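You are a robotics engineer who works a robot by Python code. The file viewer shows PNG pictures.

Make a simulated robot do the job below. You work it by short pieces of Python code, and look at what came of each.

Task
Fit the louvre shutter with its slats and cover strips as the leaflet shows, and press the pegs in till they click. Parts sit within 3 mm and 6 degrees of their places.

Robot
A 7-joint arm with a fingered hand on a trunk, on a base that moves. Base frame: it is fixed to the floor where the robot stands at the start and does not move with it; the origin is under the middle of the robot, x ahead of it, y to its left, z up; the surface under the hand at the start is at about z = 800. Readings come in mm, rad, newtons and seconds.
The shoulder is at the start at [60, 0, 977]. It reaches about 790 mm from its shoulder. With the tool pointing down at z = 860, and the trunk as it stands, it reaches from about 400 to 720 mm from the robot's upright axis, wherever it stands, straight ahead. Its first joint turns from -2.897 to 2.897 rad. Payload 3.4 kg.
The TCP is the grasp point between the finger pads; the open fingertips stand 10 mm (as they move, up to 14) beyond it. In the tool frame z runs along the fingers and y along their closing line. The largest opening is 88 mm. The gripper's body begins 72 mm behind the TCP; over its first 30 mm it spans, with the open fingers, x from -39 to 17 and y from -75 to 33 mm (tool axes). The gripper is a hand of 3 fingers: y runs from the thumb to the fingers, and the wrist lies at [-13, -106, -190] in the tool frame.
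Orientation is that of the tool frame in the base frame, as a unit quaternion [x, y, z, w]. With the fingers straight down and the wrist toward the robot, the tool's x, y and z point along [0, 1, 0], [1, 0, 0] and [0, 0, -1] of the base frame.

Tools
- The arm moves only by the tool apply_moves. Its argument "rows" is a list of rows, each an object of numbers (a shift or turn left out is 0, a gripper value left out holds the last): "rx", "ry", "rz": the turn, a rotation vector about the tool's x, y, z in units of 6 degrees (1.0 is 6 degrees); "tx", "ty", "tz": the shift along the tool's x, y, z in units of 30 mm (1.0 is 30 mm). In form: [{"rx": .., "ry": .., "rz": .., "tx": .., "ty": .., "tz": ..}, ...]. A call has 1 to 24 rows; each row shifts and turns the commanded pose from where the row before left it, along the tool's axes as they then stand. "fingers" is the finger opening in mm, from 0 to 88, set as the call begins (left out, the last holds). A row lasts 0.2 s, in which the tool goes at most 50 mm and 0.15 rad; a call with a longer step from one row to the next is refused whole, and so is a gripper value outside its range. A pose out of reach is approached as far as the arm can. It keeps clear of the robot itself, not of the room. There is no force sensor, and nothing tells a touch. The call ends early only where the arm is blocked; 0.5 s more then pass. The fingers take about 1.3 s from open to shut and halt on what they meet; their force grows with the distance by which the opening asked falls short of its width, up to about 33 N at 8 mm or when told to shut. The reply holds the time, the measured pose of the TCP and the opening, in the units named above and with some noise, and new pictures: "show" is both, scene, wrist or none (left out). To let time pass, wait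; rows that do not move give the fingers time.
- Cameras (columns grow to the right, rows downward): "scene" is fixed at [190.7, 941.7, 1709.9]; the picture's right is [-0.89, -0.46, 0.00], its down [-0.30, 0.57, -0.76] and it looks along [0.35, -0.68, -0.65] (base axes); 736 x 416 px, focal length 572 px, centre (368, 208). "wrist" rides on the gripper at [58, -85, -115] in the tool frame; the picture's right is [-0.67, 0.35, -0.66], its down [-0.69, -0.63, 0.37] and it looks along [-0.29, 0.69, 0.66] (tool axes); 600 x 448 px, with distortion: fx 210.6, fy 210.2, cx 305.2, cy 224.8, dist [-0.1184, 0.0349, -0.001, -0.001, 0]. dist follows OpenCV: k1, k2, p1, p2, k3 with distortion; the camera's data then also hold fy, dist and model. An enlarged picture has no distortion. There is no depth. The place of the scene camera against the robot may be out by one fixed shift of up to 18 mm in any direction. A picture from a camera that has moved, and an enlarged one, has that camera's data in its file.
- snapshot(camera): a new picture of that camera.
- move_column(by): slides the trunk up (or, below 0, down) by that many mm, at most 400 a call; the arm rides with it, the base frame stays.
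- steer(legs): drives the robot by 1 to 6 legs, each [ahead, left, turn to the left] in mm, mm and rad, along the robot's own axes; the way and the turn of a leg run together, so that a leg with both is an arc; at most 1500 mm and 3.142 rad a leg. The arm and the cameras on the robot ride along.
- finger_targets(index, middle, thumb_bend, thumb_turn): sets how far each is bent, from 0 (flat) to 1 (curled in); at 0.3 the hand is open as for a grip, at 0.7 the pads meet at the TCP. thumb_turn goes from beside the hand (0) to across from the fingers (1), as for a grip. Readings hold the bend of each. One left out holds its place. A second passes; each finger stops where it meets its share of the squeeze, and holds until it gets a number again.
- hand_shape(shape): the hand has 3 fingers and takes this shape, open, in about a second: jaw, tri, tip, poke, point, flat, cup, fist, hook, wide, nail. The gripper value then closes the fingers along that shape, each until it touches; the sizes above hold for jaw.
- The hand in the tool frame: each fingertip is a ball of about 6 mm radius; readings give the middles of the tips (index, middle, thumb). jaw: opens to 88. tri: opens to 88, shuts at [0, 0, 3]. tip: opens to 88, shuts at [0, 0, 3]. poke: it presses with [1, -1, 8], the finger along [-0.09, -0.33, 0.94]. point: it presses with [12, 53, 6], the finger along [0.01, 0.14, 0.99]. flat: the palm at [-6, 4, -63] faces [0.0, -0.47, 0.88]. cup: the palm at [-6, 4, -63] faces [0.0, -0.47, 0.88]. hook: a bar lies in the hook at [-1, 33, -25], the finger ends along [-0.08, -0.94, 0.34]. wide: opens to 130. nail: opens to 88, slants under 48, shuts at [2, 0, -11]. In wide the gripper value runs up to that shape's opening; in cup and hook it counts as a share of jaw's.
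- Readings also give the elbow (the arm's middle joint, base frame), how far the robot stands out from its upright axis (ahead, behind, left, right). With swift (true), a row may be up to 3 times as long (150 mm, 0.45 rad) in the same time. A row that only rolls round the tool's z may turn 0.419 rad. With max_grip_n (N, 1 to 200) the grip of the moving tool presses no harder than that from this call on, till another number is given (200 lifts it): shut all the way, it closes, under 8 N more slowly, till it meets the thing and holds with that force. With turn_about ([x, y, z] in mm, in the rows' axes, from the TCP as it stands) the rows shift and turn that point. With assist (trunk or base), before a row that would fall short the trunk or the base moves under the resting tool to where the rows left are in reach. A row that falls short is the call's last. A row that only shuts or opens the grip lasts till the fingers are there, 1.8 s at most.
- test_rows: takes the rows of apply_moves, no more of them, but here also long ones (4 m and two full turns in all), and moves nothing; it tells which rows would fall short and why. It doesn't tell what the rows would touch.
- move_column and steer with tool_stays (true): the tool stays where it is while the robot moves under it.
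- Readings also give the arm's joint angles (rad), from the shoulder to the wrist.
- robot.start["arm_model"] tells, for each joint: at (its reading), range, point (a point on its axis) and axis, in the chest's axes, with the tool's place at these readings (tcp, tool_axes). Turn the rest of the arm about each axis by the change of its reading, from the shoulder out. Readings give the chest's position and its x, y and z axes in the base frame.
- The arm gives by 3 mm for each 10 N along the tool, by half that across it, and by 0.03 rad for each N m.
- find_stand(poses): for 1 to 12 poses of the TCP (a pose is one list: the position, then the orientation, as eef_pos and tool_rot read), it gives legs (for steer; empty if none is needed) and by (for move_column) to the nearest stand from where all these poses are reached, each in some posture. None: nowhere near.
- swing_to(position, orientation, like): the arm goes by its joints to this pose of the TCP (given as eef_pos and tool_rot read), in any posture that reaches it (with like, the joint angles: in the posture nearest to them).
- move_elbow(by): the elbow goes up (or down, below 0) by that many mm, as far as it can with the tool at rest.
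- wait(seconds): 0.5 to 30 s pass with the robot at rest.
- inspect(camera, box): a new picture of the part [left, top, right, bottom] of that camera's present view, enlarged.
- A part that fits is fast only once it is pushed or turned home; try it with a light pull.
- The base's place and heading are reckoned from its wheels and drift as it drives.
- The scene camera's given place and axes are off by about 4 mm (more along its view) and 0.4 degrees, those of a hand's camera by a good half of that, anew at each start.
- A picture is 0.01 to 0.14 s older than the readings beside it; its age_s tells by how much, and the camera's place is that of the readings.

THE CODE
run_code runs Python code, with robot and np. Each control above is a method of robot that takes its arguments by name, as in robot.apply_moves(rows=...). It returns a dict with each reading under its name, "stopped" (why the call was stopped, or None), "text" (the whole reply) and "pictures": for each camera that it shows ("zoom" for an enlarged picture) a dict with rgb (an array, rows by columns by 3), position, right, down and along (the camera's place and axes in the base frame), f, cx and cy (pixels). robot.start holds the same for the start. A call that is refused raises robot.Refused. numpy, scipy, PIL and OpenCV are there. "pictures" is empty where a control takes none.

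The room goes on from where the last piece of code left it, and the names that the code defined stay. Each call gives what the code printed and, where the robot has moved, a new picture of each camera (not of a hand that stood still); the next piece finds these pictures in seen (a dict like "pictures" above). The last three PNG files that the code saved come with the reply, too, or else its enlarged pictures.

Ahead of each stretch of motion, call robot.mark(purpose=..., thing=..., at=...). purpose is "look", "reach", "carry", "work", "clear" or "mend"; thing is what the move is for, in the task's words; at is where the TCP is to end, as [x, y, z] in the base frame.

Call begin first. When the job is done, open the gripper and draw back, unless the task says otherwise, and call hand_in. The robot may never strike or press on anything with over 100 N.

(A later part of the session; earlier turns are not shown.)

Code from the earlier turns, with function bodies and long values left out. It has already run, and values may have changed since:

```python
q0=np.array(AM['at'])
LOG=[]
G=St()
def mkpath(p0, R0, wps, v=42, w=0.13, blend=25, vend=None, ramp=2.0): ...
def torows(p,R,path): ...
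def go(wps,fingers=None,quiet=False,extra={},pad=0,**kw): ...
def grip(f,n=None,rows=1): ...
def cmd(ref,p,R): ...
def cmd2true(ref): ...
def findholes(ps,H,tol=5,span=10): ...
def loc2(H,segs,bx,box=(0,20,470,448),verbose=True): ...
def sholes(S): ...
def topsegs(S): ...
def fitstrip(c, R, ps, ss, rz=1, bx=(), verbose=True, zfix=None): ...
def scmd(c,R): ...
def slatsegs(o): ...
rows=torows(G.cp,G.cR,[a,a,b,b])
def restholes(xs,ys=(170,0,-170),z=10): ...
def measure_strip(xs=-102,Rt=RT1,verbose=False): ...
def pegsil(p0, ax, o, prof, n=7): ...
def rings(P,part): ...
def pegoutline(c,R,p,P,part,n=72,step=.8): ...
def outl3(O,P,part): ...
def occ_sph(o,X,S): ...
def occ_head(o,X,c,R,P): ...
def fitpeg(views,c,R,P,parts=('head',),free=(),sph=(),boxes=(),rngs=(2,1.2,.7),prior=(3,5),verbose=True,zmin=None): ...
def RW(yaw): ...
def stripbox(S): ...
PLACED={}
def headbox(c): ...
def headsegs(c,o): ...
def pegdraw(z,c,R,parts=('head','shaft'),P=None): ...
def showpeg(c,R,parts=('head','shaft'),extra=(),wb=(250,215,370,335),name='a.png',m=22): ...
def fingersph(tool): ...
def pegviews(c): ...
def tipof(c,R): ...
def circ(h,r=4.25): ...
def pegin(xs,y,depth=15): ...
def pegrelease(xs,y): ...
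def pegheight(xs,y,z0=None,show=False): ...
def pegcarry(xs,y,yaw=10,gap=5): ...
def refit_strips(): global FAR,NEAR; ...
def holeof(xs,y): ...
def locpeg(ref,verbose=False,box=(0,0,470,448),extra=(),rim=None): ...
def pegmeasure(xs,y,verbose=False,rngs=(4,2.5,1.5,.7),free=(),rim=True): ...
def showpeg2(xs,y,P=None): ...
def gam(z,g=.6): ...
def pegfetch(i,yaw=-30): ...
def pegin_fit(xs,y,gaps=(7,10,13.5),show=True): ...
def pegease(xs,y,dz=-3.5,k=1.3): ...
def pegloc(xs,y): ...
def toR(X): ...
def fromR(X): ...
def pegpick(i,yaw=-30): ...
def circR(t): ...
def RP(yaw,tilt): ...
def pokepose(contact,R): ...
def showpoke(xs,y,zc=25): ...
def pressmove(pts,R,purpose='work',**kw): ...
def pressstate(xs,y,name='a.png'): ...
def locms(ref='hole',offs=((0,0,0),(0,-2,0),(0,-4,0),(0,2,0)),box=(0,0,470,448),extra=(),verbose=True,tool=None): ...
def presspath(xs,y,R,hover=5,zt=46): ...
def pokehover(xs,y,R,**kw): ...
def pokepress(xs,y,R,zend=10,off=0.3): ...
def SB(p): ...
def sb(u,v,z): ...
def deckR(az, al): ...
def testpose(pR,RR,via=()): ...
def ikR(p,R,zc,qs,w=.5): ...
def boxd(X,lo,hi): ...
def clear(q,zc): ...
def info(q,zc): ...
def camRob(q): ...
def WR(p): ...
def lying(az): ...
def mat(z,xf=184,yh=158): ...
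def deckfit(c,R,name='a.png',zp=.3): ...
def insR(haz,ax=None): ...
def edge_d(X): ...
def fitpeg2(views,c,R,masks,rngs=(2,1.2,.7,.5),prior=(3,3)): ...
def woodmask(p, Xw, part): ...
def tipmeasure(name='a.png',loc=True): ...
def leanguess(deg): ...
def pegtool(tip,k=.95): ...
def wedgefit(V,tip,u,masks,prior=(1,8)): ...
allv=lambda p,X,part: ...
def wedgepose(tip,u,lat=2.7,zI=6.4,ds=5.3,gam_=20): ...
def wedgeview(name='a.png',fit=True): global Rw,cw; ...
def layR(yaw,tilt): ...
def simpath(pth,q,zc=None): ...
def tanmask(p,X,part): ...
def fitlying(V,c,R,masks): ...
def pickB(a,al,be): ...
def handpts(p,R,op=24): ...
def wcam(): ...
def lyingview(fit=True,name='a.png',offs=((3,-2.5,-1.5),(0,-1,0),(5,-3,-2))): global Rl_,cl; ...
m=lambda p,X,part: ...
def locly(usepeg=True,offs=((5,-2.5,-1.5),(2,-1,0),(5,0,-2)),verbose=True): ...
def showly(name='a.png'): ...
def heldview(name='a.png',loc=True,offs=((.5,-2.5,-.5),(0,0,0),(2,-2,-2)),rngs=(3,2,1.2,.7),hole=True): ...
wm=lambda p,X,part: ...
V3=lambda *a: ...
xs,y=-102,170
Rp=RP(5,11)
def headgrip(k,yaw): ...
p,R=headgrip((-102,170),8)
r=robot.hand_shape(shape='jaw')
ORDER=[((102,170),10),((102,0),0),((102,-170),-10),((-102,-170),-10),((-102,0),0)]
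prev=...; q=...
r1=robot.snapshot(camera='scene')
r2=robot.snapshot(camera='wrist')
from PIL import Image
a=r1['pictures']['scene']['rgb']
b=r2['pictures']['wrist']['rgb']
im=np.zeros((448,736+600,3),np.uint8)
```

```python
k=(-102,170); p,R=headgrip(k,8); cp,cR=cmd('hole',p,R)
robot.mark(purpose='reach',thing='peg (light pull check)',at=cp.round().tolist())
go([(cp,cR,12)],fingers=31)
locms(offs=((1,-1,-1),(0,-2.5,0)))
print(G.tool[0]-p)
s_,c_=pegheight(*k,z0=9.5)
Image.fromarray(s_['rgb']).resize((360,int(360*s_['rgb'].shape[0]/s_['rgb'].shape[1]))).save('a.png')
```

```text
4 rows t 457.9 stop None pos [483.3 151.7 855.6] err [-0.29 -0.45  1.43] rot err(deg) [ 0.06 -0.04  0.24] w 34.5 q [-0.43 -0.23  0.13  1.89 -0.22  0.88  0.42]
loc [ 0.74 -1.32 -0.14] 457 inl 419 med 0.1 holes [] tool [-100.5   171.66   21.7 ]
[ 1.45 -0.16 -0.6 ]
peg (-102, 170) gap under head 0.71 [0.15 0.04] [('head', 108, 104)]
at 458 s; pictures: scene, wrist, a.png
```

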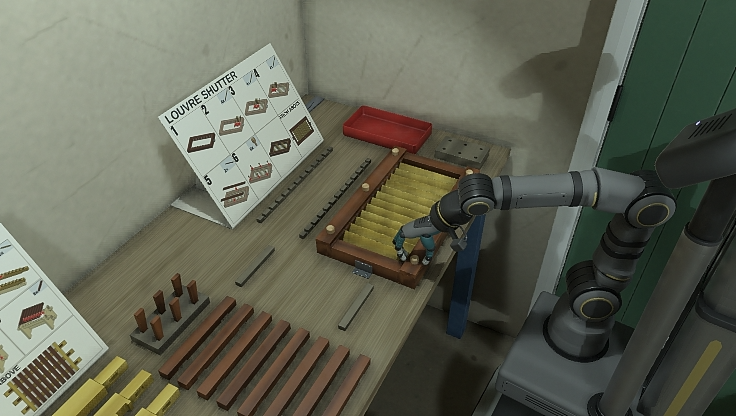

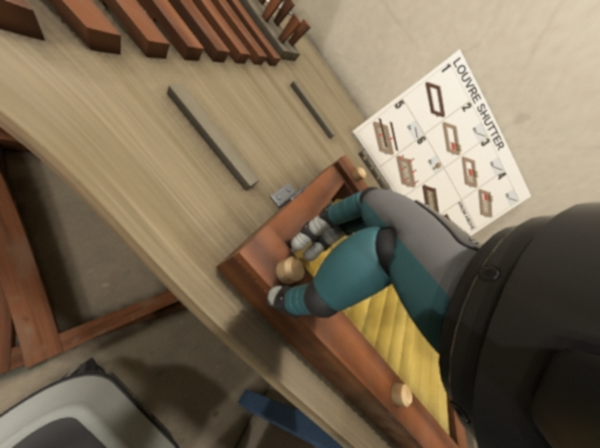

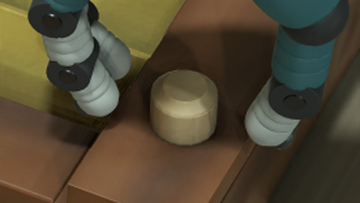

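```python
def pull(k,name='a.png'):
    up=G.cp+G.RF@np.array([0,0,4.])
    robot.mark(purpose='work',thing='peg (light pull check)',at=up.round().tolist())
    grip(12,7,rows=2)
    z0=G.r['eef_pos'][2]
    go([(up,G.cR,3)],ramp=1)
    print('rise',G.r['eef_pos'][2]-z0,'tips',G.r['fingertips'])
    s_,c_=pegheight(*k,z0=9.5)
    Image.fromarray(s_['rgb']).resize((360,int(360*s_['rgb'].shape[0]/s_['rgb'].shape[1]))).save(name)
    return s_,c_
s_,c_=pull(k)
```

```text
t 459.4 stop None pos [482.9 153.3 855.6] err [-0.69  1.15  1.43] rot err(deg) [0.14 0.04 0.24] w 14.5 q [-0.43 -0.24  0.13  1.89 -0.22  0.88  0.42]
tips [[4.5, 12.3, 3.5], [-8.7, 11.6, 2.9], [0.4, -13.9, 2.5]] [0.66, 0.66, 0.64, 1.0]
3 rows t 460.2 stop None pos [482.3 152.6 856.5] err [-1.29  0.46 -1.67] rot err(deg) [0.05 0.12 0.07] w 13.5 q [-0.43 -0.24  0.13  1.89 -0.22  0.89  0.42]
rise 0.8999999999999773 tips [[4.5, 12.3, 3.5], [-8.7, 11.6, 2.9], [-0.4, -13.1, 3.2]]
peg (-102, 170) gap under head 0.77 [0.22 0.01] [('head', 63, 59)]
at 460 s; pictures: scene, wrist, a.png
```

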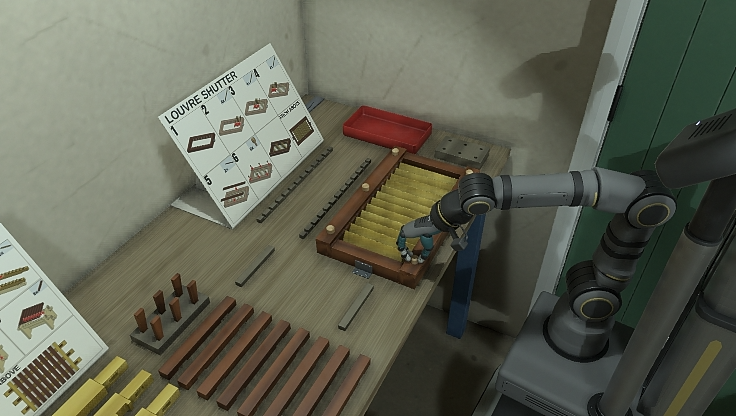

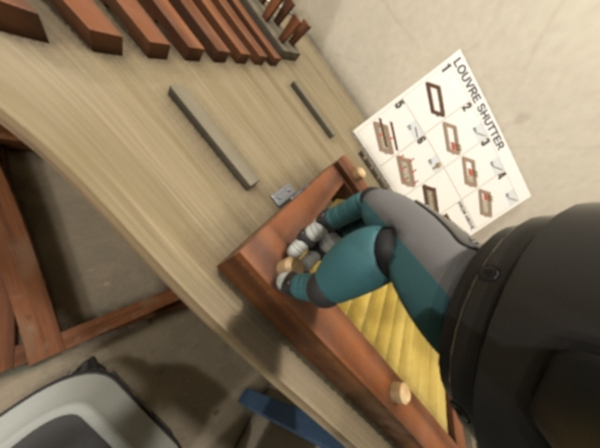

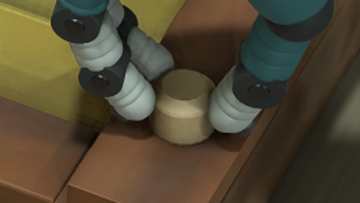

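```python
for i in range(len(LOG)-45,len(LOG)):
    cp_,cR_,r_=LOG[i]; pp=LOG[i-1][0]
    print(i,r_['t'],'d',(cp_-pp).round(1),'err',(np.array(r_['eef_pos'])-cp_).round(1),r_['width'],r_['shape'])
```

```text
119 339.1 d [-20.6 152.5  42.6] err [-0.4  1.8  0.1] 10.1 fingers
120 341.2 d [  0.5  -0.2 -17. ] err [-0.   0.6  1.4] 9.6 fingers
121 343.1 d [-2.3  1.  -3.8] err [-0.7  2.6  0.5] 10.0 fingers
122 345.6 d [ 3.6 -1.5 29.2] err [-0.1  1.5 -2.5] 32.4 jaw
123 349.4 d [ -6.1  -4.  -23.6] err [0.6 2.2 5.9] 0.0 poke
124 350.8 d [ 0.  0. 20.] err [-0.5  1.7 -2. ] 0.0 poke
125 353.0 d [  6.2   2.7 -28. ] err [-0.2  1.   6.3] 0.0 poke
126 354.2 d [-0.  0. -4.] err [-0.1  0.7 10.5] 0.0 poke
127 357.0 d [  1.  169.9  28. ] err [-0.3  1.2  1.1] 0.0 poke
128 359.7 d [  0.8   0.8 -30.8] err [ 2.7  1.6 13.7] 0.0 poke
129 362.7 d [ 202.2 -170.8   26.7] err [ 1.3  1.  -2.3] 0.0 poke
130 364.7 d [ -0.2   0.2 -22.7] err [ 0.3  0.9 10.7] 0.0 poke
131 367.3 d [  0.2 170.   24.4] err [-1.1  0.1 -0.4] 0.0 poke
132 369.5 d [  1.7   0.5 -25.7] err [-0.2  2.3 12.1] 0.0 poke
133 371.8 d [ -0.4 169.8  25.8] err [1.  0.2 0.7] 0.0 poke
134 373.8 d [ -0.6   0.3 -26.3] err [-0.4  2.1 11.7] 0.0 poke
135 375.3 d [ 0.  0. 45.] err [-0.3  1.9  0.2] 0.0 poke
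136 380.7 d [-318.1  240.5   37.8] err [-0.4 -0.2  2.3] 0.0 poke
137 382.1 d [-5.   3.4 -0.4] err [-1.8  1.   3.4] 0.0 poke
138 390.3 d [-160.2 -343.5 -664.9] err [ 0.4 -0.1 -0.3] 31.7 tip
139 391.5 d [  1.2  -4.4 -14. ] err [ 0.3 -0.2  1.6] 31.7 tip
140 394.7 d [ 0.  0. 10.] err [0.5 0.6 1.7] 10.8 tip
141 401.7 d [139.  360.4 633.6] err [-0.7  1.6  0.9] 8.4 tip
142 405.0 d [ 131.6 -253.2  -15.6] err [-0.8 -0.8  0.4] 8.5 tip
143 406.8 d [ 0.6 -1.7 -6.8] err [ 0.4 -0.5  1. ] 8.4 tip
144 407.9 d [-0.6  0.4 -4.8] err [-0.1 -0.   1.4] 9.5 tip
145 409.8 d [ -0.1   0.1 -10.9] err [-1.4 -0.5  1.3] 0.5 tip
146 413.1 d [41.3 -3.9 -4.3] err [-1.4 -0.4 -0. ] 11.1 tip
147 414.7 d [  0.8  -1.1 -17.2] err [-1.7  0.3  2. ] 11.1 tip
148 415.5 d [-1.5 -0.8 -1.9] err [-0.7 -0.2  2.3] 11.1 tip
149 418.1 d [-1.4 -2.1 14. ] err [-0.1 -0.   1.7] 0.0 tip
150 422.8 d [ 97.  159.5 -24.4] err [-0.6 -0.1  2.2] 0.0 tip
151 427.2 d [ 23.  -82.6   7.2] err [-1.4  1.1  1.1] 24.9 tip
152 428.8 d [ 10.  -10.  -22.4] err [-0.4  1.7  0.7] 24.9 tip
153 429.5 d [ 1.7 -1.  -1.1] err [-0.2  2.2  0.2] 24.9 tip
154 435.7 d [-43.1  38.   54.6] err [-1.4  0.5 -0. ] 16.0 tip
155 438.4 d [-118.9 -102.1    9.7] err [-1.5 -1.1  2. ] 16.0 tip
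156 439.5 d [ 0.1  0.8 -5.9] err [-0.6 -0.3  2.7] 16.8 tip
157 441.6 d [-1.2  0.2 -9.3] err [ 0.3 -0.2  1.9] 15.6 tip
158 445.2 d [ 0.2  8.2 27.9] err [0.7 0.8 1.1] 28.8 tip
159 451.3 d [ -0.6  -5.8 -17.3] err [-2.3  0.5  2. ] 0.0 poke
160 453.9 d [  2.1   0.1 -20.7] err [ 0.3 -0.1 13.4] 0.0 poke
161 455.5 d [-0.2  2.5 24.4] err [-0.7  1.2 -0.1] 0.0 poke
162 457.9 d [ -0.   0. -22.] err [-0.3 -0.4  1.4] 34.5 jaw
163 460.2 d [ 0. -0.  4.] err [-1.3  0.5 -1.7] 13.5 jaw
at 460 s; pictures: none, as the robot has not moved
```

```python
def nextpeg(k,yaw,name='a.png'):
    p,R=headgrip(k,yaw); cp,cR=cmd('hole',p,R)
    u=G.RF@np.array([0,0,1.])
    robot.mark(purpose='clear',thing='peg',at=G.cp.round().tolist())
    grip(31)
    robot.mark(purpose='reach',thing='peg (light pull check)',at=cp.round().tolist())
    wps=[(G.cp+u*22,G.cR,18),(cp+u*26,cR,42),(cp,cR,12)]
    go(wps,blend=[12,12])
    locms(offs=((1,-1,-1),(0,-2.5,0),(0,0,0)))
    print('off',(G.tool[0]-p).round(2))
    s_,c_=pegheight(*k,z0=9.5)
    Image.fromarray(s_['rgb']).resize((360,int(360*s_['rgb'].shape[0]/s_['rgb'].shape[1]))).save(name)
k=(102,170); nextpeg(k,10)
```

```text
t 461.4 stop None pos [483.5 153.6 859.6] err [-0.09  1.46  1.43] rot err(deg) [ 0.06 -0.04  0.24] w 30.3 q [-0.43 -0.23  0.13  1.88 -0.22  0.89  0.41]
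tips [[4.8, 21.2, 3.4], [-8.8, 20.8, 3.2], [0.0, -22.5, 2.1]] [0.57, 0.56, 0.55, 1.0]
10 rows t 464.3 stop None pos [684.5 152.9 856.1] err [-1.57  1.22  1.36] rot err(deg) [-0.18 -0.09 -0.12] w 31.6 q [-0.34  0.56  0.07  0.91 -0.13  1.03  0.15]
loc [ 2.65 -1.66 -0.57] 299 inl 237 med 0.12 holes [] tool [101.15 171.52  20.82]
off [-0.83 -0.31 -1.48]
peg (102, 170) gap under head 0.51 [0.17 0.04] [('head', 108, 103)]
at 464 s; pictures: scene, wrist, a.png
```

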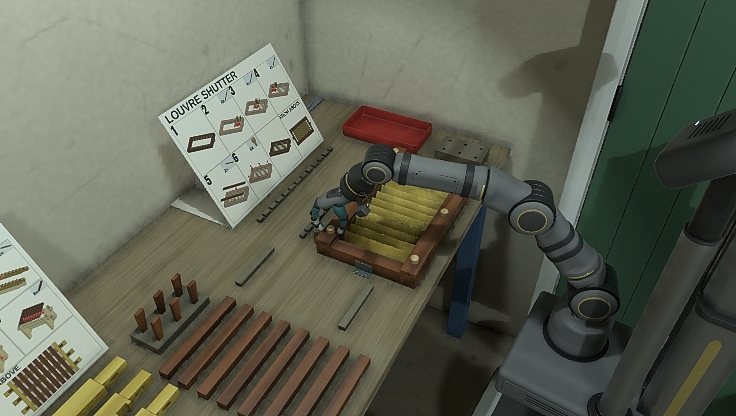

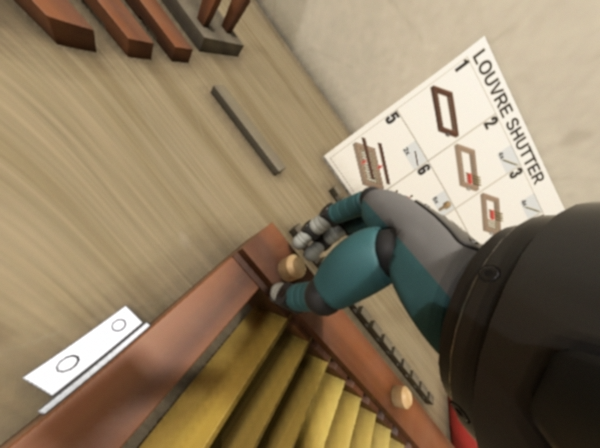

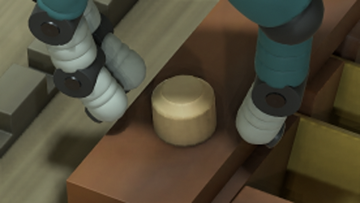

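```python
s_,c_=pull(k)
```

```text
t 465.6 stop None pos [684.3 152.6 856.2] err [-1.77  0.92  1.46] rot err(deg) [-0.18 -0.09 -0.12] w 17.0 q [-0.34  0.56  0.07  0.91 -0.13  1.03  0.15]
tips [[4.9, 12.4, 3.1], [-8.9, 12.3, 2.4], [-0.3, -12.9, 1.5]] [0.65, 0.65, 0.62, 1.0]
3 rows t 466.8 stop None pos [685.1 151.5 861.6] err [-0.97 -0.18  2.86] rot err(deg) [-0.18 -0.09 -0.12] w 14.8 q [-0.34  0.56  0.07  0.88 -0.13  1.05  0.15]
rise 5.399999999999977 tips [[5.5, 11.3, 3.3], [-9.5, 10.5, 2.1], [0.8, -10.6, 0.9]]
peg (102, 170) gap under head 0.72 [-0.1  -0.09] [('head', 52, 52)]
at 467 s; pictures: scene, wrist, a.png
```

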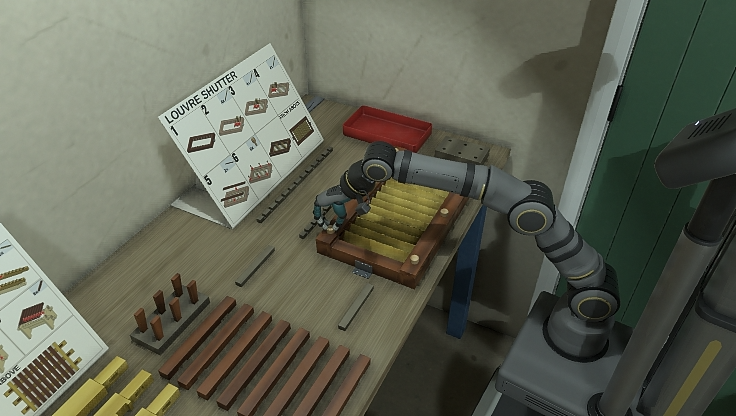

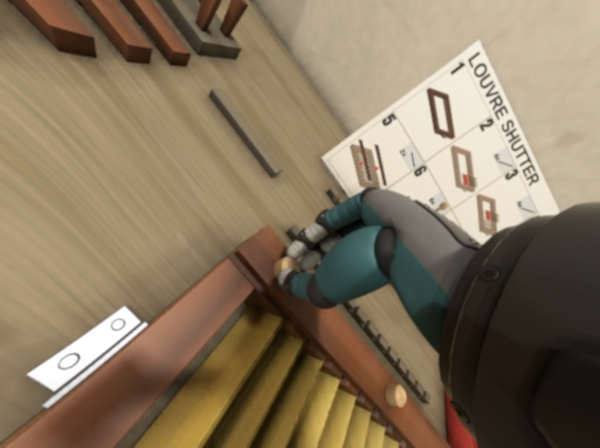

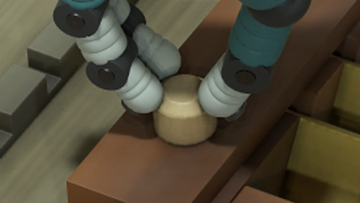

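```python
k=(102,0); nextpeg(k,0)
```

```text
t 468.2 stop None pos [685.2 152.  860.6] err [-0.87  0.32  1.86] rot err(deg) [-0.18 -0.09 -0.12] w 30.5 q [-0.34  0.56  0.07  0.89 -0.13  1.05  0.15]
tips [[4.8, 20.9, 2.3], [-8.8, 20.8, 3.0], [0.7, -22.1, 1.9]] [0.56, 0.56, 0.56, 1.0]
10 rows t 470.6 stop None pos [687.  -17.2 859. ] err [0.3  0.84 2.86] rot err(deg) [-0.09  0.17  0.21] w 31.0 q [-0.01  0.46  0.04  1.06  0.02  0.98 -0.06]
loc [ 0.88 -0.89  0.34] 474 inl 432 med 0.06 holes [] tool [102.93   1.3   24.01]
off [ 0.63 -0.5   1.71]
peg (102, 0) gap under head 0.72 [ 0.33 -0.01] [('head', 108, 101)]
at 471 s; pictures: scene, wrist, a.png
```

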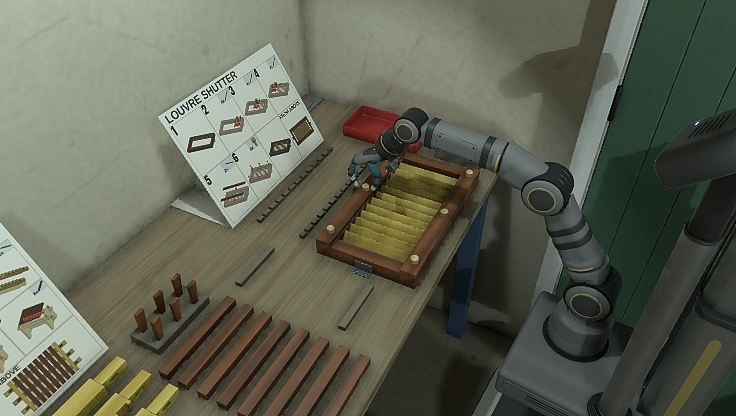

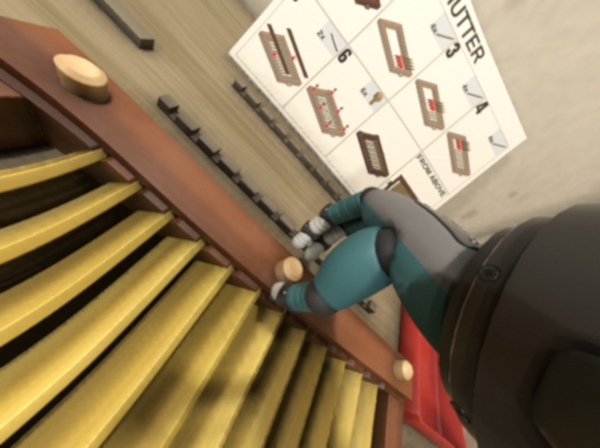

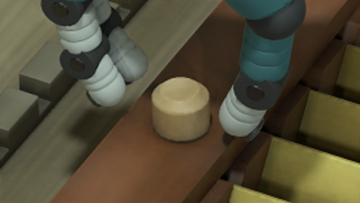

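```python
def pull(k,name='a.png',zt=21.0,lift=4.):
    p,R=headgrip(k,0); d=np.array([p[0]-G.tool[0][0],0,zt-G.tool[0][2]])
    if abs(d[0])<1.5: d[0]=0
    if abs(d[2])<0.8: d[2]=0
    c0=G.cp+G.RF@d; up=c0+G.RF@np.array([0,0,lift])
    robot.mark(purpose='work',thing='peg (light pull check)',at=up.round().tolist())
    if np.linalg.norm(d)>0:
        go([(c0,G.cR,8)],ramp=0.5,fingers=12,extra=dict(max_grip_n=7),pad=3)
        print('tips',G.r['fingertips'])
    else: grip(12,7,rows=2)
    z0=G.r['eef_pos'][2]
    go([(up,G.cR,3)],ramp=1)
    print('rise',G.r['eef_pos'][2]-z0,'tips',G.r['fingertips'])
    s_,c_=pegheight(*k,z0=9.5)
    Image.fromarray(s_['rgb']).resize((360,int(360*s_['rgb'].shape[0]/s_['rgb'].shape[1]))).save(name)
    return s_,c_
s_,c_=pull(k)
```

```text
4 rows t 472.0 stop None pos [686.1 -18.7 855.5] err [-0.6  -0.66  2.37] rot err(deg) [-0.09  0.17  0.21] w 15.6 q [-0.01  0.45  0.05  1.07  0.02  0.97 -0.06]
tips [[5.4, 12.2, 3.0], [-9.2, 11.2, 2.5], [0.3, -13.6, 2.0]]
3 rows t 473.2 stop None pos [687.6 -16.9 858. ] err [0.9  1.14 0.87] rot err(deg) [-0.09  0.17  0.21] w 12.9 q [-0.01  0.45  0.04  1.06  0.02  0.98 -0.06]
rise 2.5 tips [[5.2, 11.7, 2.9], [-8.9, 10.4, 3.5], [0.3, -13.6, 2.0]]
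peg (102, 0) gap under head 0.83 [0.14 0.  ] [('head', 62, 62)]
at 473 s; pictures: scene, wrist, a.png
```

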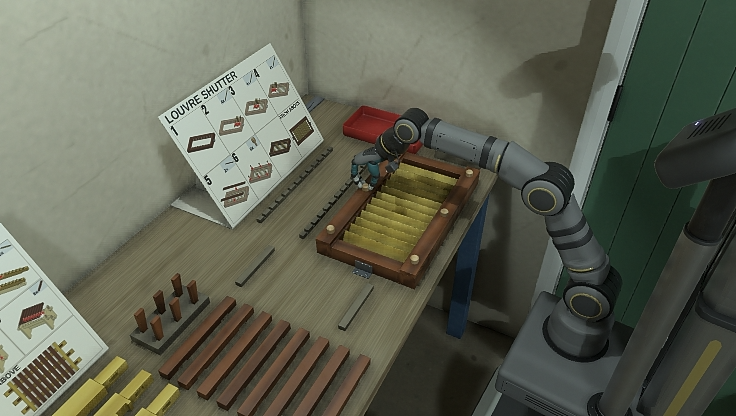

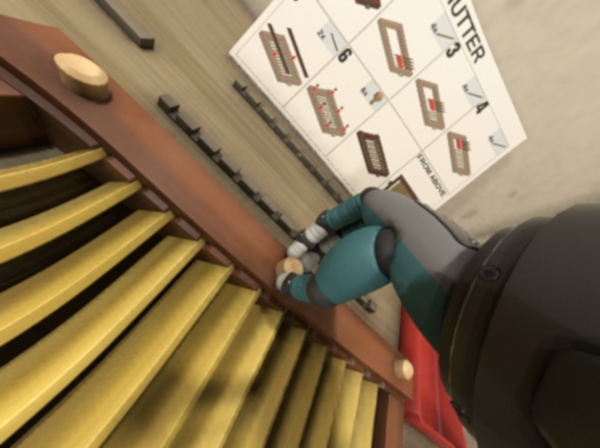

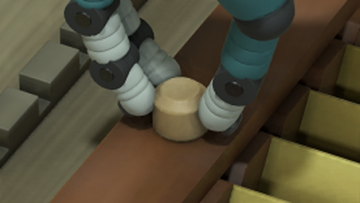

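```python
def headgrip(k,yaw):
    R=RW(yaw); return np.array([k[0],k[1],21.0])+R@[1.8,0.3,0],R
k=(102,-170); nextpeg(k,-10)
```

```text
t 474.5 stop None pos [687.6 -18.9 858.7] err [ 0.9  -0.86  1.57] rot err(deg) [-0.09  0.17  0.21] w 29.4 q [-0.01  0.45  0.04  1.06  0.02  0.98 -0.06]
tips [[5.7, 20.9, 3.6], [-9.4, 20.8, 2.9], [0.5, -21.8, 2.9]] [0.56, 0.56, 0.58, 1.0]
10 rows t 477.2 stop None pos [ 685.2 -188.5  855. ] err [-0.65 -0.88  1.96] rot err(deg) [-0.02  0.15  0.19] w 30.1 q [ 0.28  0.62  0.    0.83  0.13  1.07 -0.21]
loc [ 0.59 -1.54 -1.19] 261 inl 242 med 0.06 holes [] tool [ 101.24 -168.69   20.63]
off [-1.37 -0.41 -0.37]
peg (102, -170) gap under head 0.37 [0.13 0.01] [('head', 108, 95)]
at 477 s; pictures: scene, wrist, a.png
```

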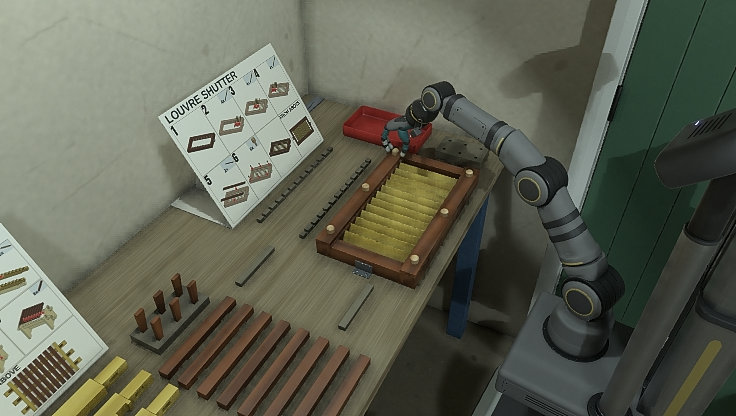

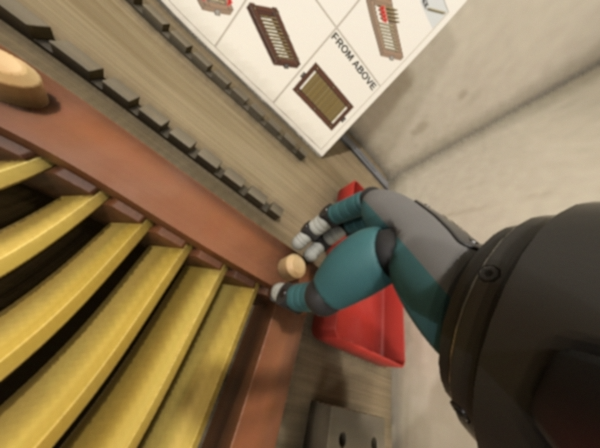

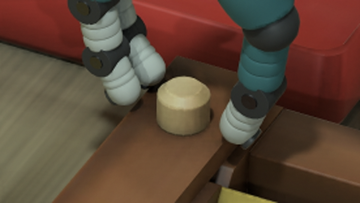

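```python
s_,c_=pull(k)
```

```text
t 478.4 stop None pos [ 685.  -188.3  854.6] err [-0.85 -0.68  1.56] rot err(deg) [-0.02  0.15  0.19] w 14.8 q [ 0.28  0.61  0.    0.83  0.13  1.06 -0.21]
tips [[4.9, 11.1, 3.0], [-8.9, 10.7, 2.8], [0.1, -12.7, 2.0]] [0.65, 0.65, 0.63, 1.0]
3 rows t 479.6 stop None pos [ 684.2 -187.7  861.8] err [-1.65 -0.08  4.76] rot err(deg) [0.05 0.07 0.02] w 14.1 q [ 0.28  0.63  0.    0.78  0.13  1.09 -0.21]
rise 7.199999999999932 tips [[5.0, 10.5, 2.1], [-8.9, 10.7, 2.8], [0.8, -11.1, 1.7]]
peg (102, -170) gap under head 0.96 [0.18 0.01] [('head', 54, 42)]
at 480 s; pictures: scene, wrist, a.png
```

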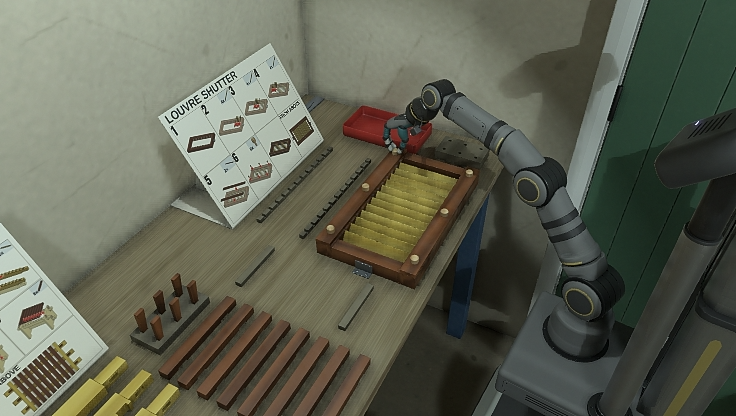

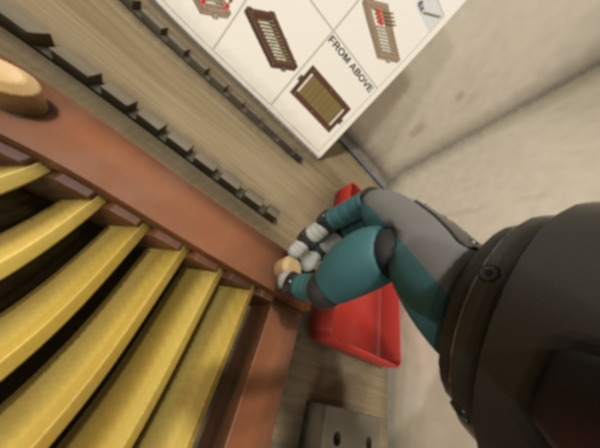

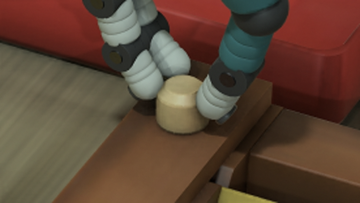

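```python
k=(-102,-170); nextpeg(k,-10)
_=pegheight(102,-170,z0=9.5);_=pegheight(102,0,z0=9.5);_=pegheight(102,170,z0=9.5);_=pegheight(-102,170,z0=9.5)
```

```text
t 481.0 stop None pos [ 685.4 -188.4  859.6] err [-0.45 -0.78  2.56] rot err(deg) [0.07 0.23 0.11] w 28.6 q [ 0.27  0.63  0.    0.78  0.13  1.09 -0.21]
tips [[4.7, 20.2, 3.9], [-9.6, 21.4, 2.5], [-0.2, -22.7, 2.3]] [0.56, 0.56, 0.57, 1.0]
10 rows t 484.0 stop None pos [ 485.1 -187.1  855.7] err [ 1.88 -0.53  2.26] rot err(deg) [-0.1   0.23 -0.15] w 27.8 q [ 0.44 -0.16 -0.07  1.83  0.31  0.9  -0.54]
loc [-0.32 -0.96 -0.34] 672 inl 648 med 0.1 holes [] tool [ -99.59 -168.73   21.28]
off [ 1.8  -0.45  0.28]
peg (-102, -170) gap under head 0.52 [-0.03 -0.05] [('head', 107, 102)]
peg (102, -170) gap under head 0.80 [ 0.32 -0.02] [('head', 108, 102)]
peg (102, 0) gap under head 0.79 [ 0.29 -0.02] [('head', 108, 102)]
peg (102, 170) gap under head 0.74 [-0.01 -0.06] [('head', 108, 95)]
peg (-102, 170) gap under head 0.77 [0.25 0.02] [('head', 108, 103)]
at 484 s; pictures: scene, wrist, a.png
```

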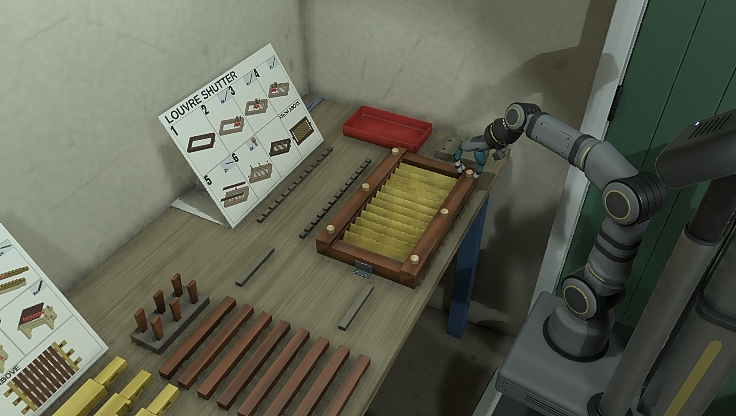

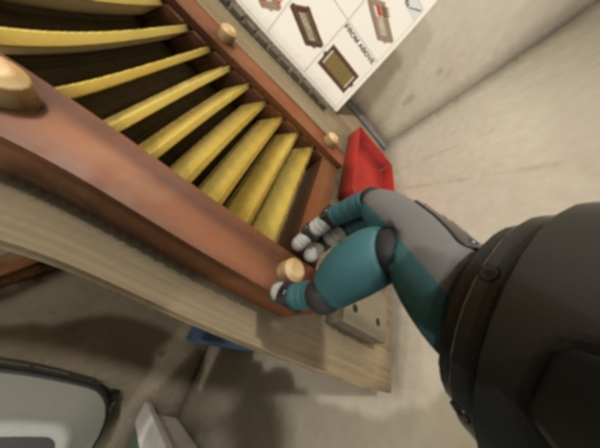

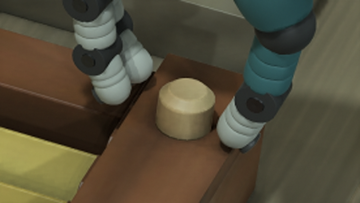

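```python
s_,c_=pull(k)
```

```text
4 rows t 485.3 stop None pos [ 481.  -187.2  854.8] err [-0.11 -0.63  1.36] rot err(deg) [-0.1   0.23 -0.15] w 15.7 q [ 0.44 -0.17 -0.07  1.84  0.31  0.9  -0.55]
tips [[4.9, 12.2, 3.2], [-9.5, 13.9, 3.1], [0.0, -14.2, 2.1]]
3 rows t 486.5 stop None pos [ 482.6 -186.6  858.8] err [ 1.49 -0.03  1.36] rot err(deg) [-0.11  0.07 -0.15] w 15.4 q [ 0.44 -0.18 -0.07  1.83  0.31  0.91 -0.54]
rise 4.0 tips [[4.9, 12.2, 3.2], [-8.2, 13.9, 1.7], [0.8, -12.9, 2.9]]
peg (-102, -170) gap under head 0.68 [-0.18 -0.05] [('head', 67, 58)]
at 486 s; pictures: scene, wrist, a.png
```

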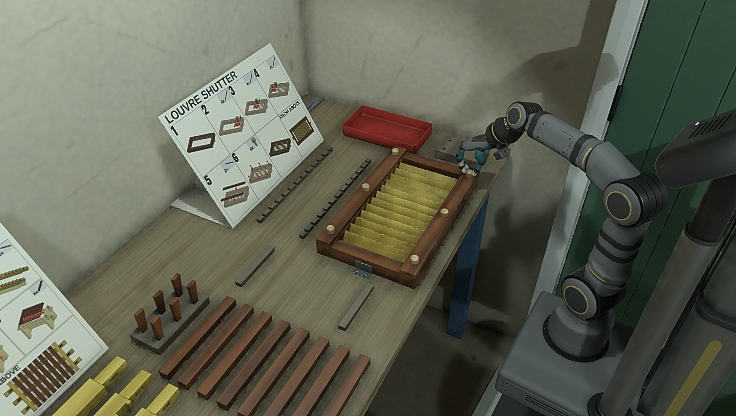

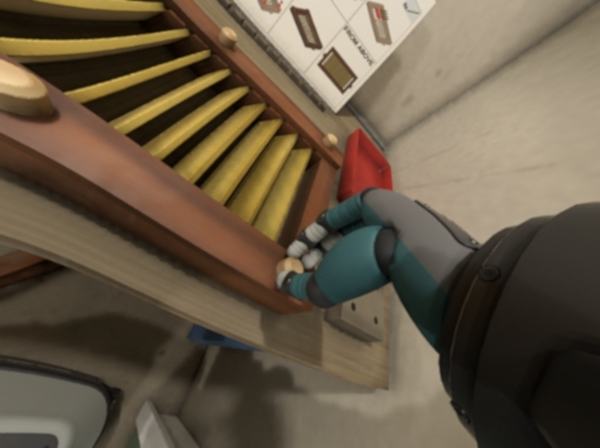

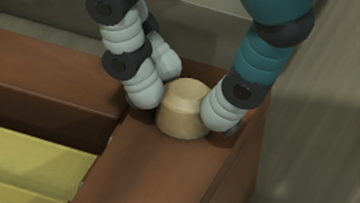

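```python
k=(-102,0); nextpeg(k,0)
_=pegheight(-102,-170,z0=9.5)
```

```text
t 487.8 stop None pos [ 480.7 -187.8  858.7] err [-0.41 -1.23  1.26] rot err(deg) [-0.11  0.07 -0.15] w 29.0 q [ 0.44 -0.18 -0.07  1.83  0.31  0.91 -0.54]
tips [[6.5, 20.8, 4.2], [-8.7, 21.0, 3.0], [0.3, -22.0, 3.0]] [0.56, 0.56, 0.57, 1.0]
10 rows t 490.2 stop None pos [482.  -16.3 856.4] err [ 0.36 -0.26  3.15] rot err(deg) [-0.19 -0.12 -0.12] w 29.1 q [ 0.29 -0.39  0.23  2.01  0.23  0.87 -0.23]
loc [ 0.46 -1.15  0.31] 774 inl 696 med 0.09 holes [] tool [-101.82    2.8    22.45]
off [-0.12  1.    1.45]
peg (-102, 0) gap under head 0.59 [-0.09 -0.06] [('head', 108, 105)]
peg (-102, -170) gap under head -2.30 [2.42 0.  ] [('head', 42, 22)]
at 490 s; pictures: scene, wrist, a.png
```

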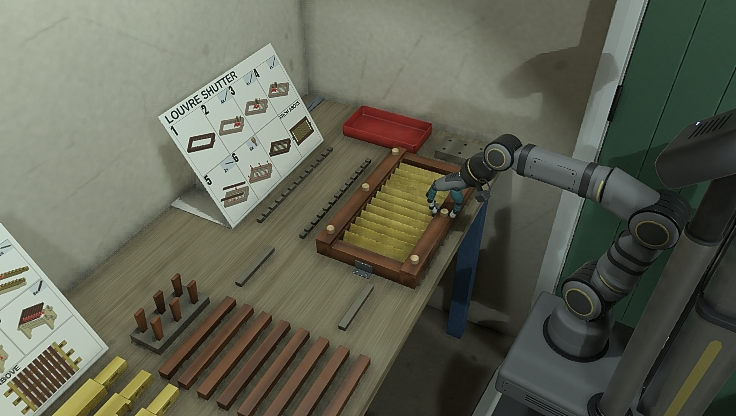

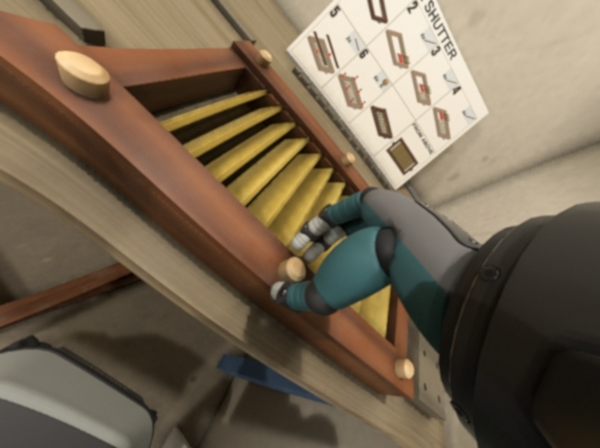

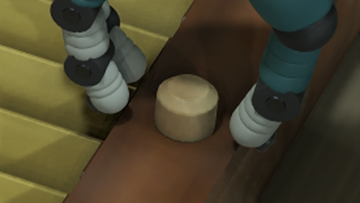

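```python
PLACED[(-102,-170)][2]=9.7
s_,c_=pull(k)
```

```text
4 rows t 491.5 stop None pos [482.1 -16.1 855. ] err [ 0.46 -0.06  3.19] rot err(deg) [-0.19 -0.12 -0.12] w 14.2 q [ 0.29 -0.39  0.23  2.02  0.23  0.87 -0.24]
tips [[5.6, 11.2, 2.4], [-9.0, 13.7, 3.5], [-0.1, -13.4, 1.1]]
3 rows t 492.7 stop None pos [480.8 -15.6 858.3] err [-0.84  0.44  2.49] rot err(deg) [-0.19 -0.12 -0.12] w 12.4 q [ 0.29 -0.39  0.22  2.01  0.23  0.88 -0.23]
rise 3.2999999999999545 tips [[5.6, 11.2, 2.4], [-9.0, 13.7, 3.5], [-0.4, -13.9, 3.1]]
peg (-102, 0) gap under head 0.60 [-0.23 -0.05] [('head', 63, 57)]
at 493 s; pictures: scene, wrist, a.png
```

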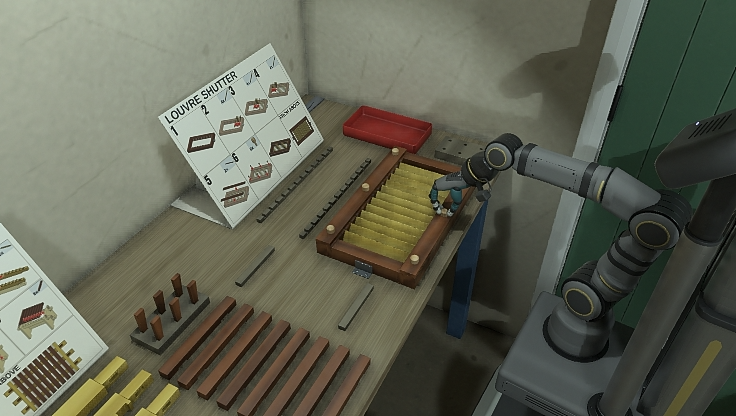

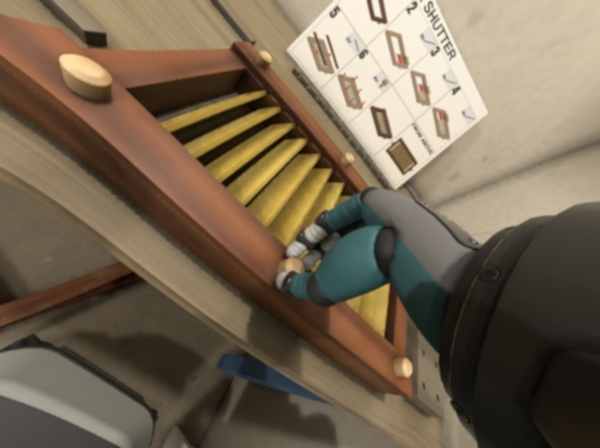

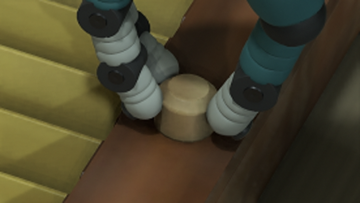

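```python
tgt=G.cp+np.array([-25,0,225.])
wps=[(G.cp+[0,0,45],G.cR,22),(tgt,G.cR,42)]
pth=mkpath(G.cp,G.cR,wps)
q0=np.array(G.r['joint_angles']) if 'joint_angles' in G.r else np.array(G.r['joints'])
print(simpath(pth,q0))
rows=torows(G.cp,G.cR,pth); print(len(rows)); print(robot.test_rows(rows=rows)['text'][:400])
```

```text
Traceback (most recent call last):
  File "code241", line 4, in <module>
    q0=np.array(G.r['joint_angles']) if 'joint_angles' in G.r else np.array(G.r['joints'])
                                                                            ~~~^^^^^^^^^^
KeyError: 'joints'
at 493 s; pictures: none, as the robot has not moved
```

```python
print(list(G.r.keys()))
key=[k_ for k_ in G.r if 'joint' in k_][0]
q0=np.array(G.r[key])
print(simpath(pth,q0))
rows=torows(G.cp,G.cR,pth); print(len(rows)); print(robot.test_rows(rows=rows)['text'][:400])
```

```text
['stopped', 'text', 't', 'eef_pos', 'tool_rot', 'width', 'shape', 'bend', 'fingertips', 'joint angles', 'elbow', "joints allow a turn about the tool's z of", 'trunk travel left (down, up)', 'robot x, y, heading', 'stands out', 'chest position', 'chest axes', 'pictures']
(array([ 0.27, -0.34,  0.55,  1.18,  0.07,  1.61,  0.13]), 0, array([ 140.,  -11., 1040.]), array([2.6 , 0.84, 2.01, 0.32, 2.78, 0.39, 2.88]))
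9
every row is in reach
fingertips at the last pose, as now bent (base frame): [[467.0, -11.0, 1080.0], [469.0, -25.0, 1080.0], [442.0, -16.0, 1080.0]]
at 493 s; pictures: scene, wrist
```

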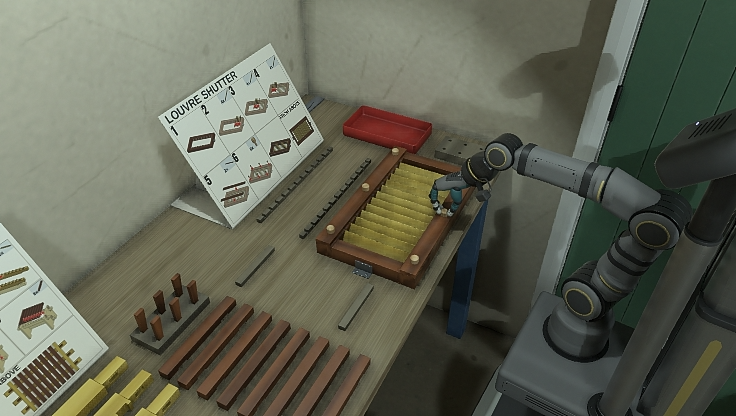

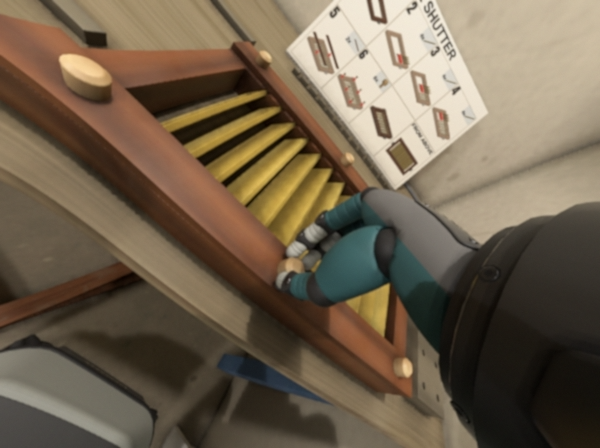

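```python
robot.mark(purpose='clear',thing='louvre shutter',at=tgt.round().tolist())
go(wps,fingers=88,extra=dict(max_grip_n=200))
for kk in list(PLACED): _=pegheight(*kk,z0=9.5)
r=robot.inspect(camera='scene',box=[300,130,500,300]); Image.fromarray(r['pictures']['zoom']['rgb']).save('a.png')
r=robot.inspect(camera='scene',box=[150,35,330,235]); Image.fromarray(r['pictures']['zoom']['rgb']).save('b.png')
```

```text
9 rows t 495.0 stop None pos [ 455.6  -14.5 1084.5] err [-1.04  1.54  3.69] rot err(deg) [-0.19 -0.12 -0.28] w 80.5 q [ 0.29 -0.07  0.26  0.9   0.09  1.67 -0.08]
peg (102, 0) gap under head 0.79 [ 0.29 -0.02] [('head', 108, 105)]
peg (102, 170) gap under head 0.74 [-0.01 -0.06] [('head', 106, 96)]
peg (102, -170) gap under head 0.81 [ 0.3  -0.01] [('head', 108, 103)]
peg (-102, 0) gap under head 0.59 [-0.1  -0.06] [('head', 108, 106)]
peg (-102, -170) gap under head 0.59 [-0.03 -0.06] [('head', 108, 108)]
peg (-102, 170) gap under head 0.78 [0.25 0.02] [('head', 108, 104)]
at 496 s; pictures: scene, wrist, a.png, b.png
```

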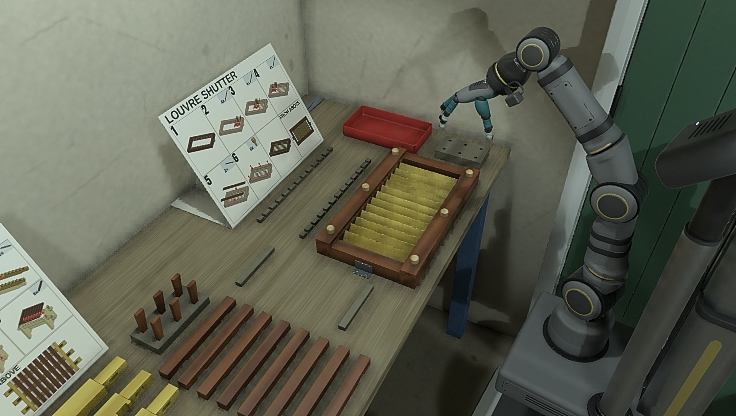

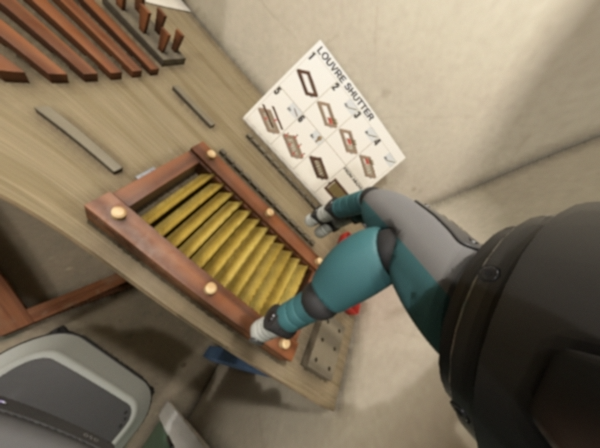

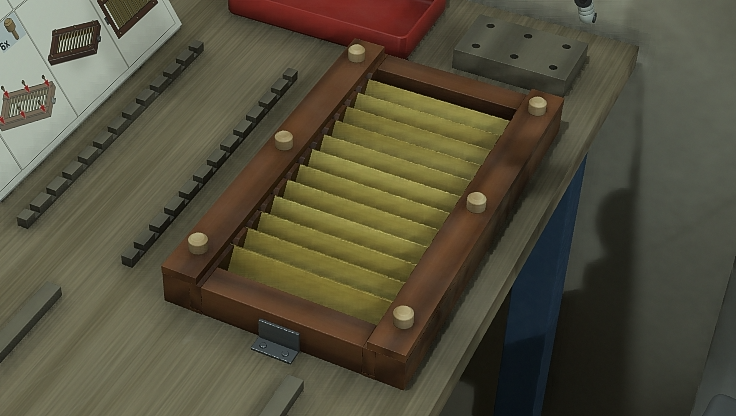

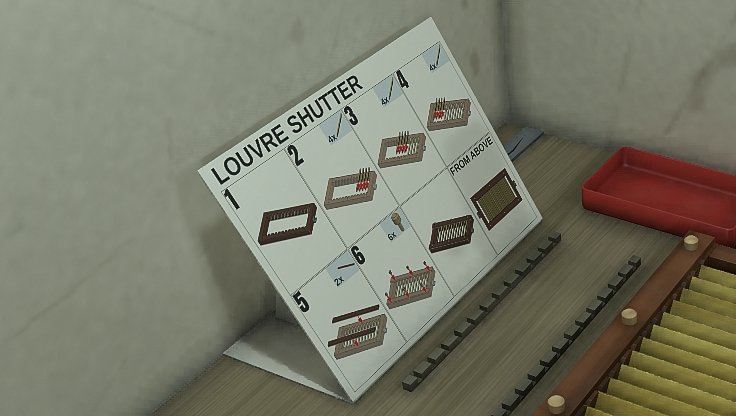

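```python
st=robot.start['pictures'].get('scene')
now=robot.snapshot(camera='scene')['pictures']['scene']['rgb']
if st is not None:
    a=st['rgb']; d=np.clip(np.abs(a.astype(int)-now.astype(int)).max(2)*3,0,255).astype(np.uint8)
    im=np.vstack([np.hstack([a,now]),np.hstack([np.dstack([d]*3),np.zeros_like(a)])])
    Image.fromarray(im).save('a.png')
else: print('no start picture')
```

```text
at 498 s; pictures: a.png
```

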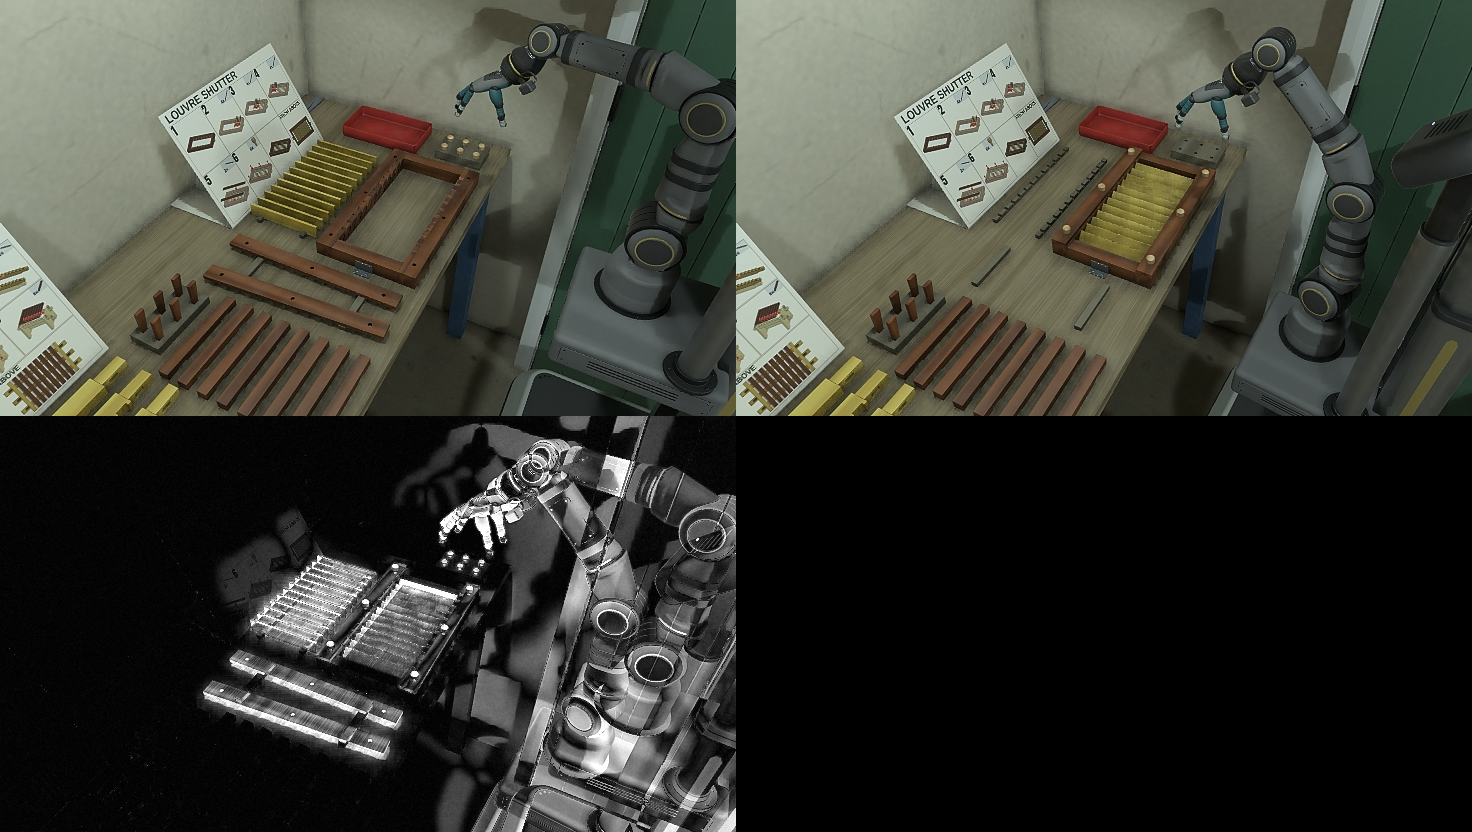

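Request:
hand_in()

```text
Handed in.
```

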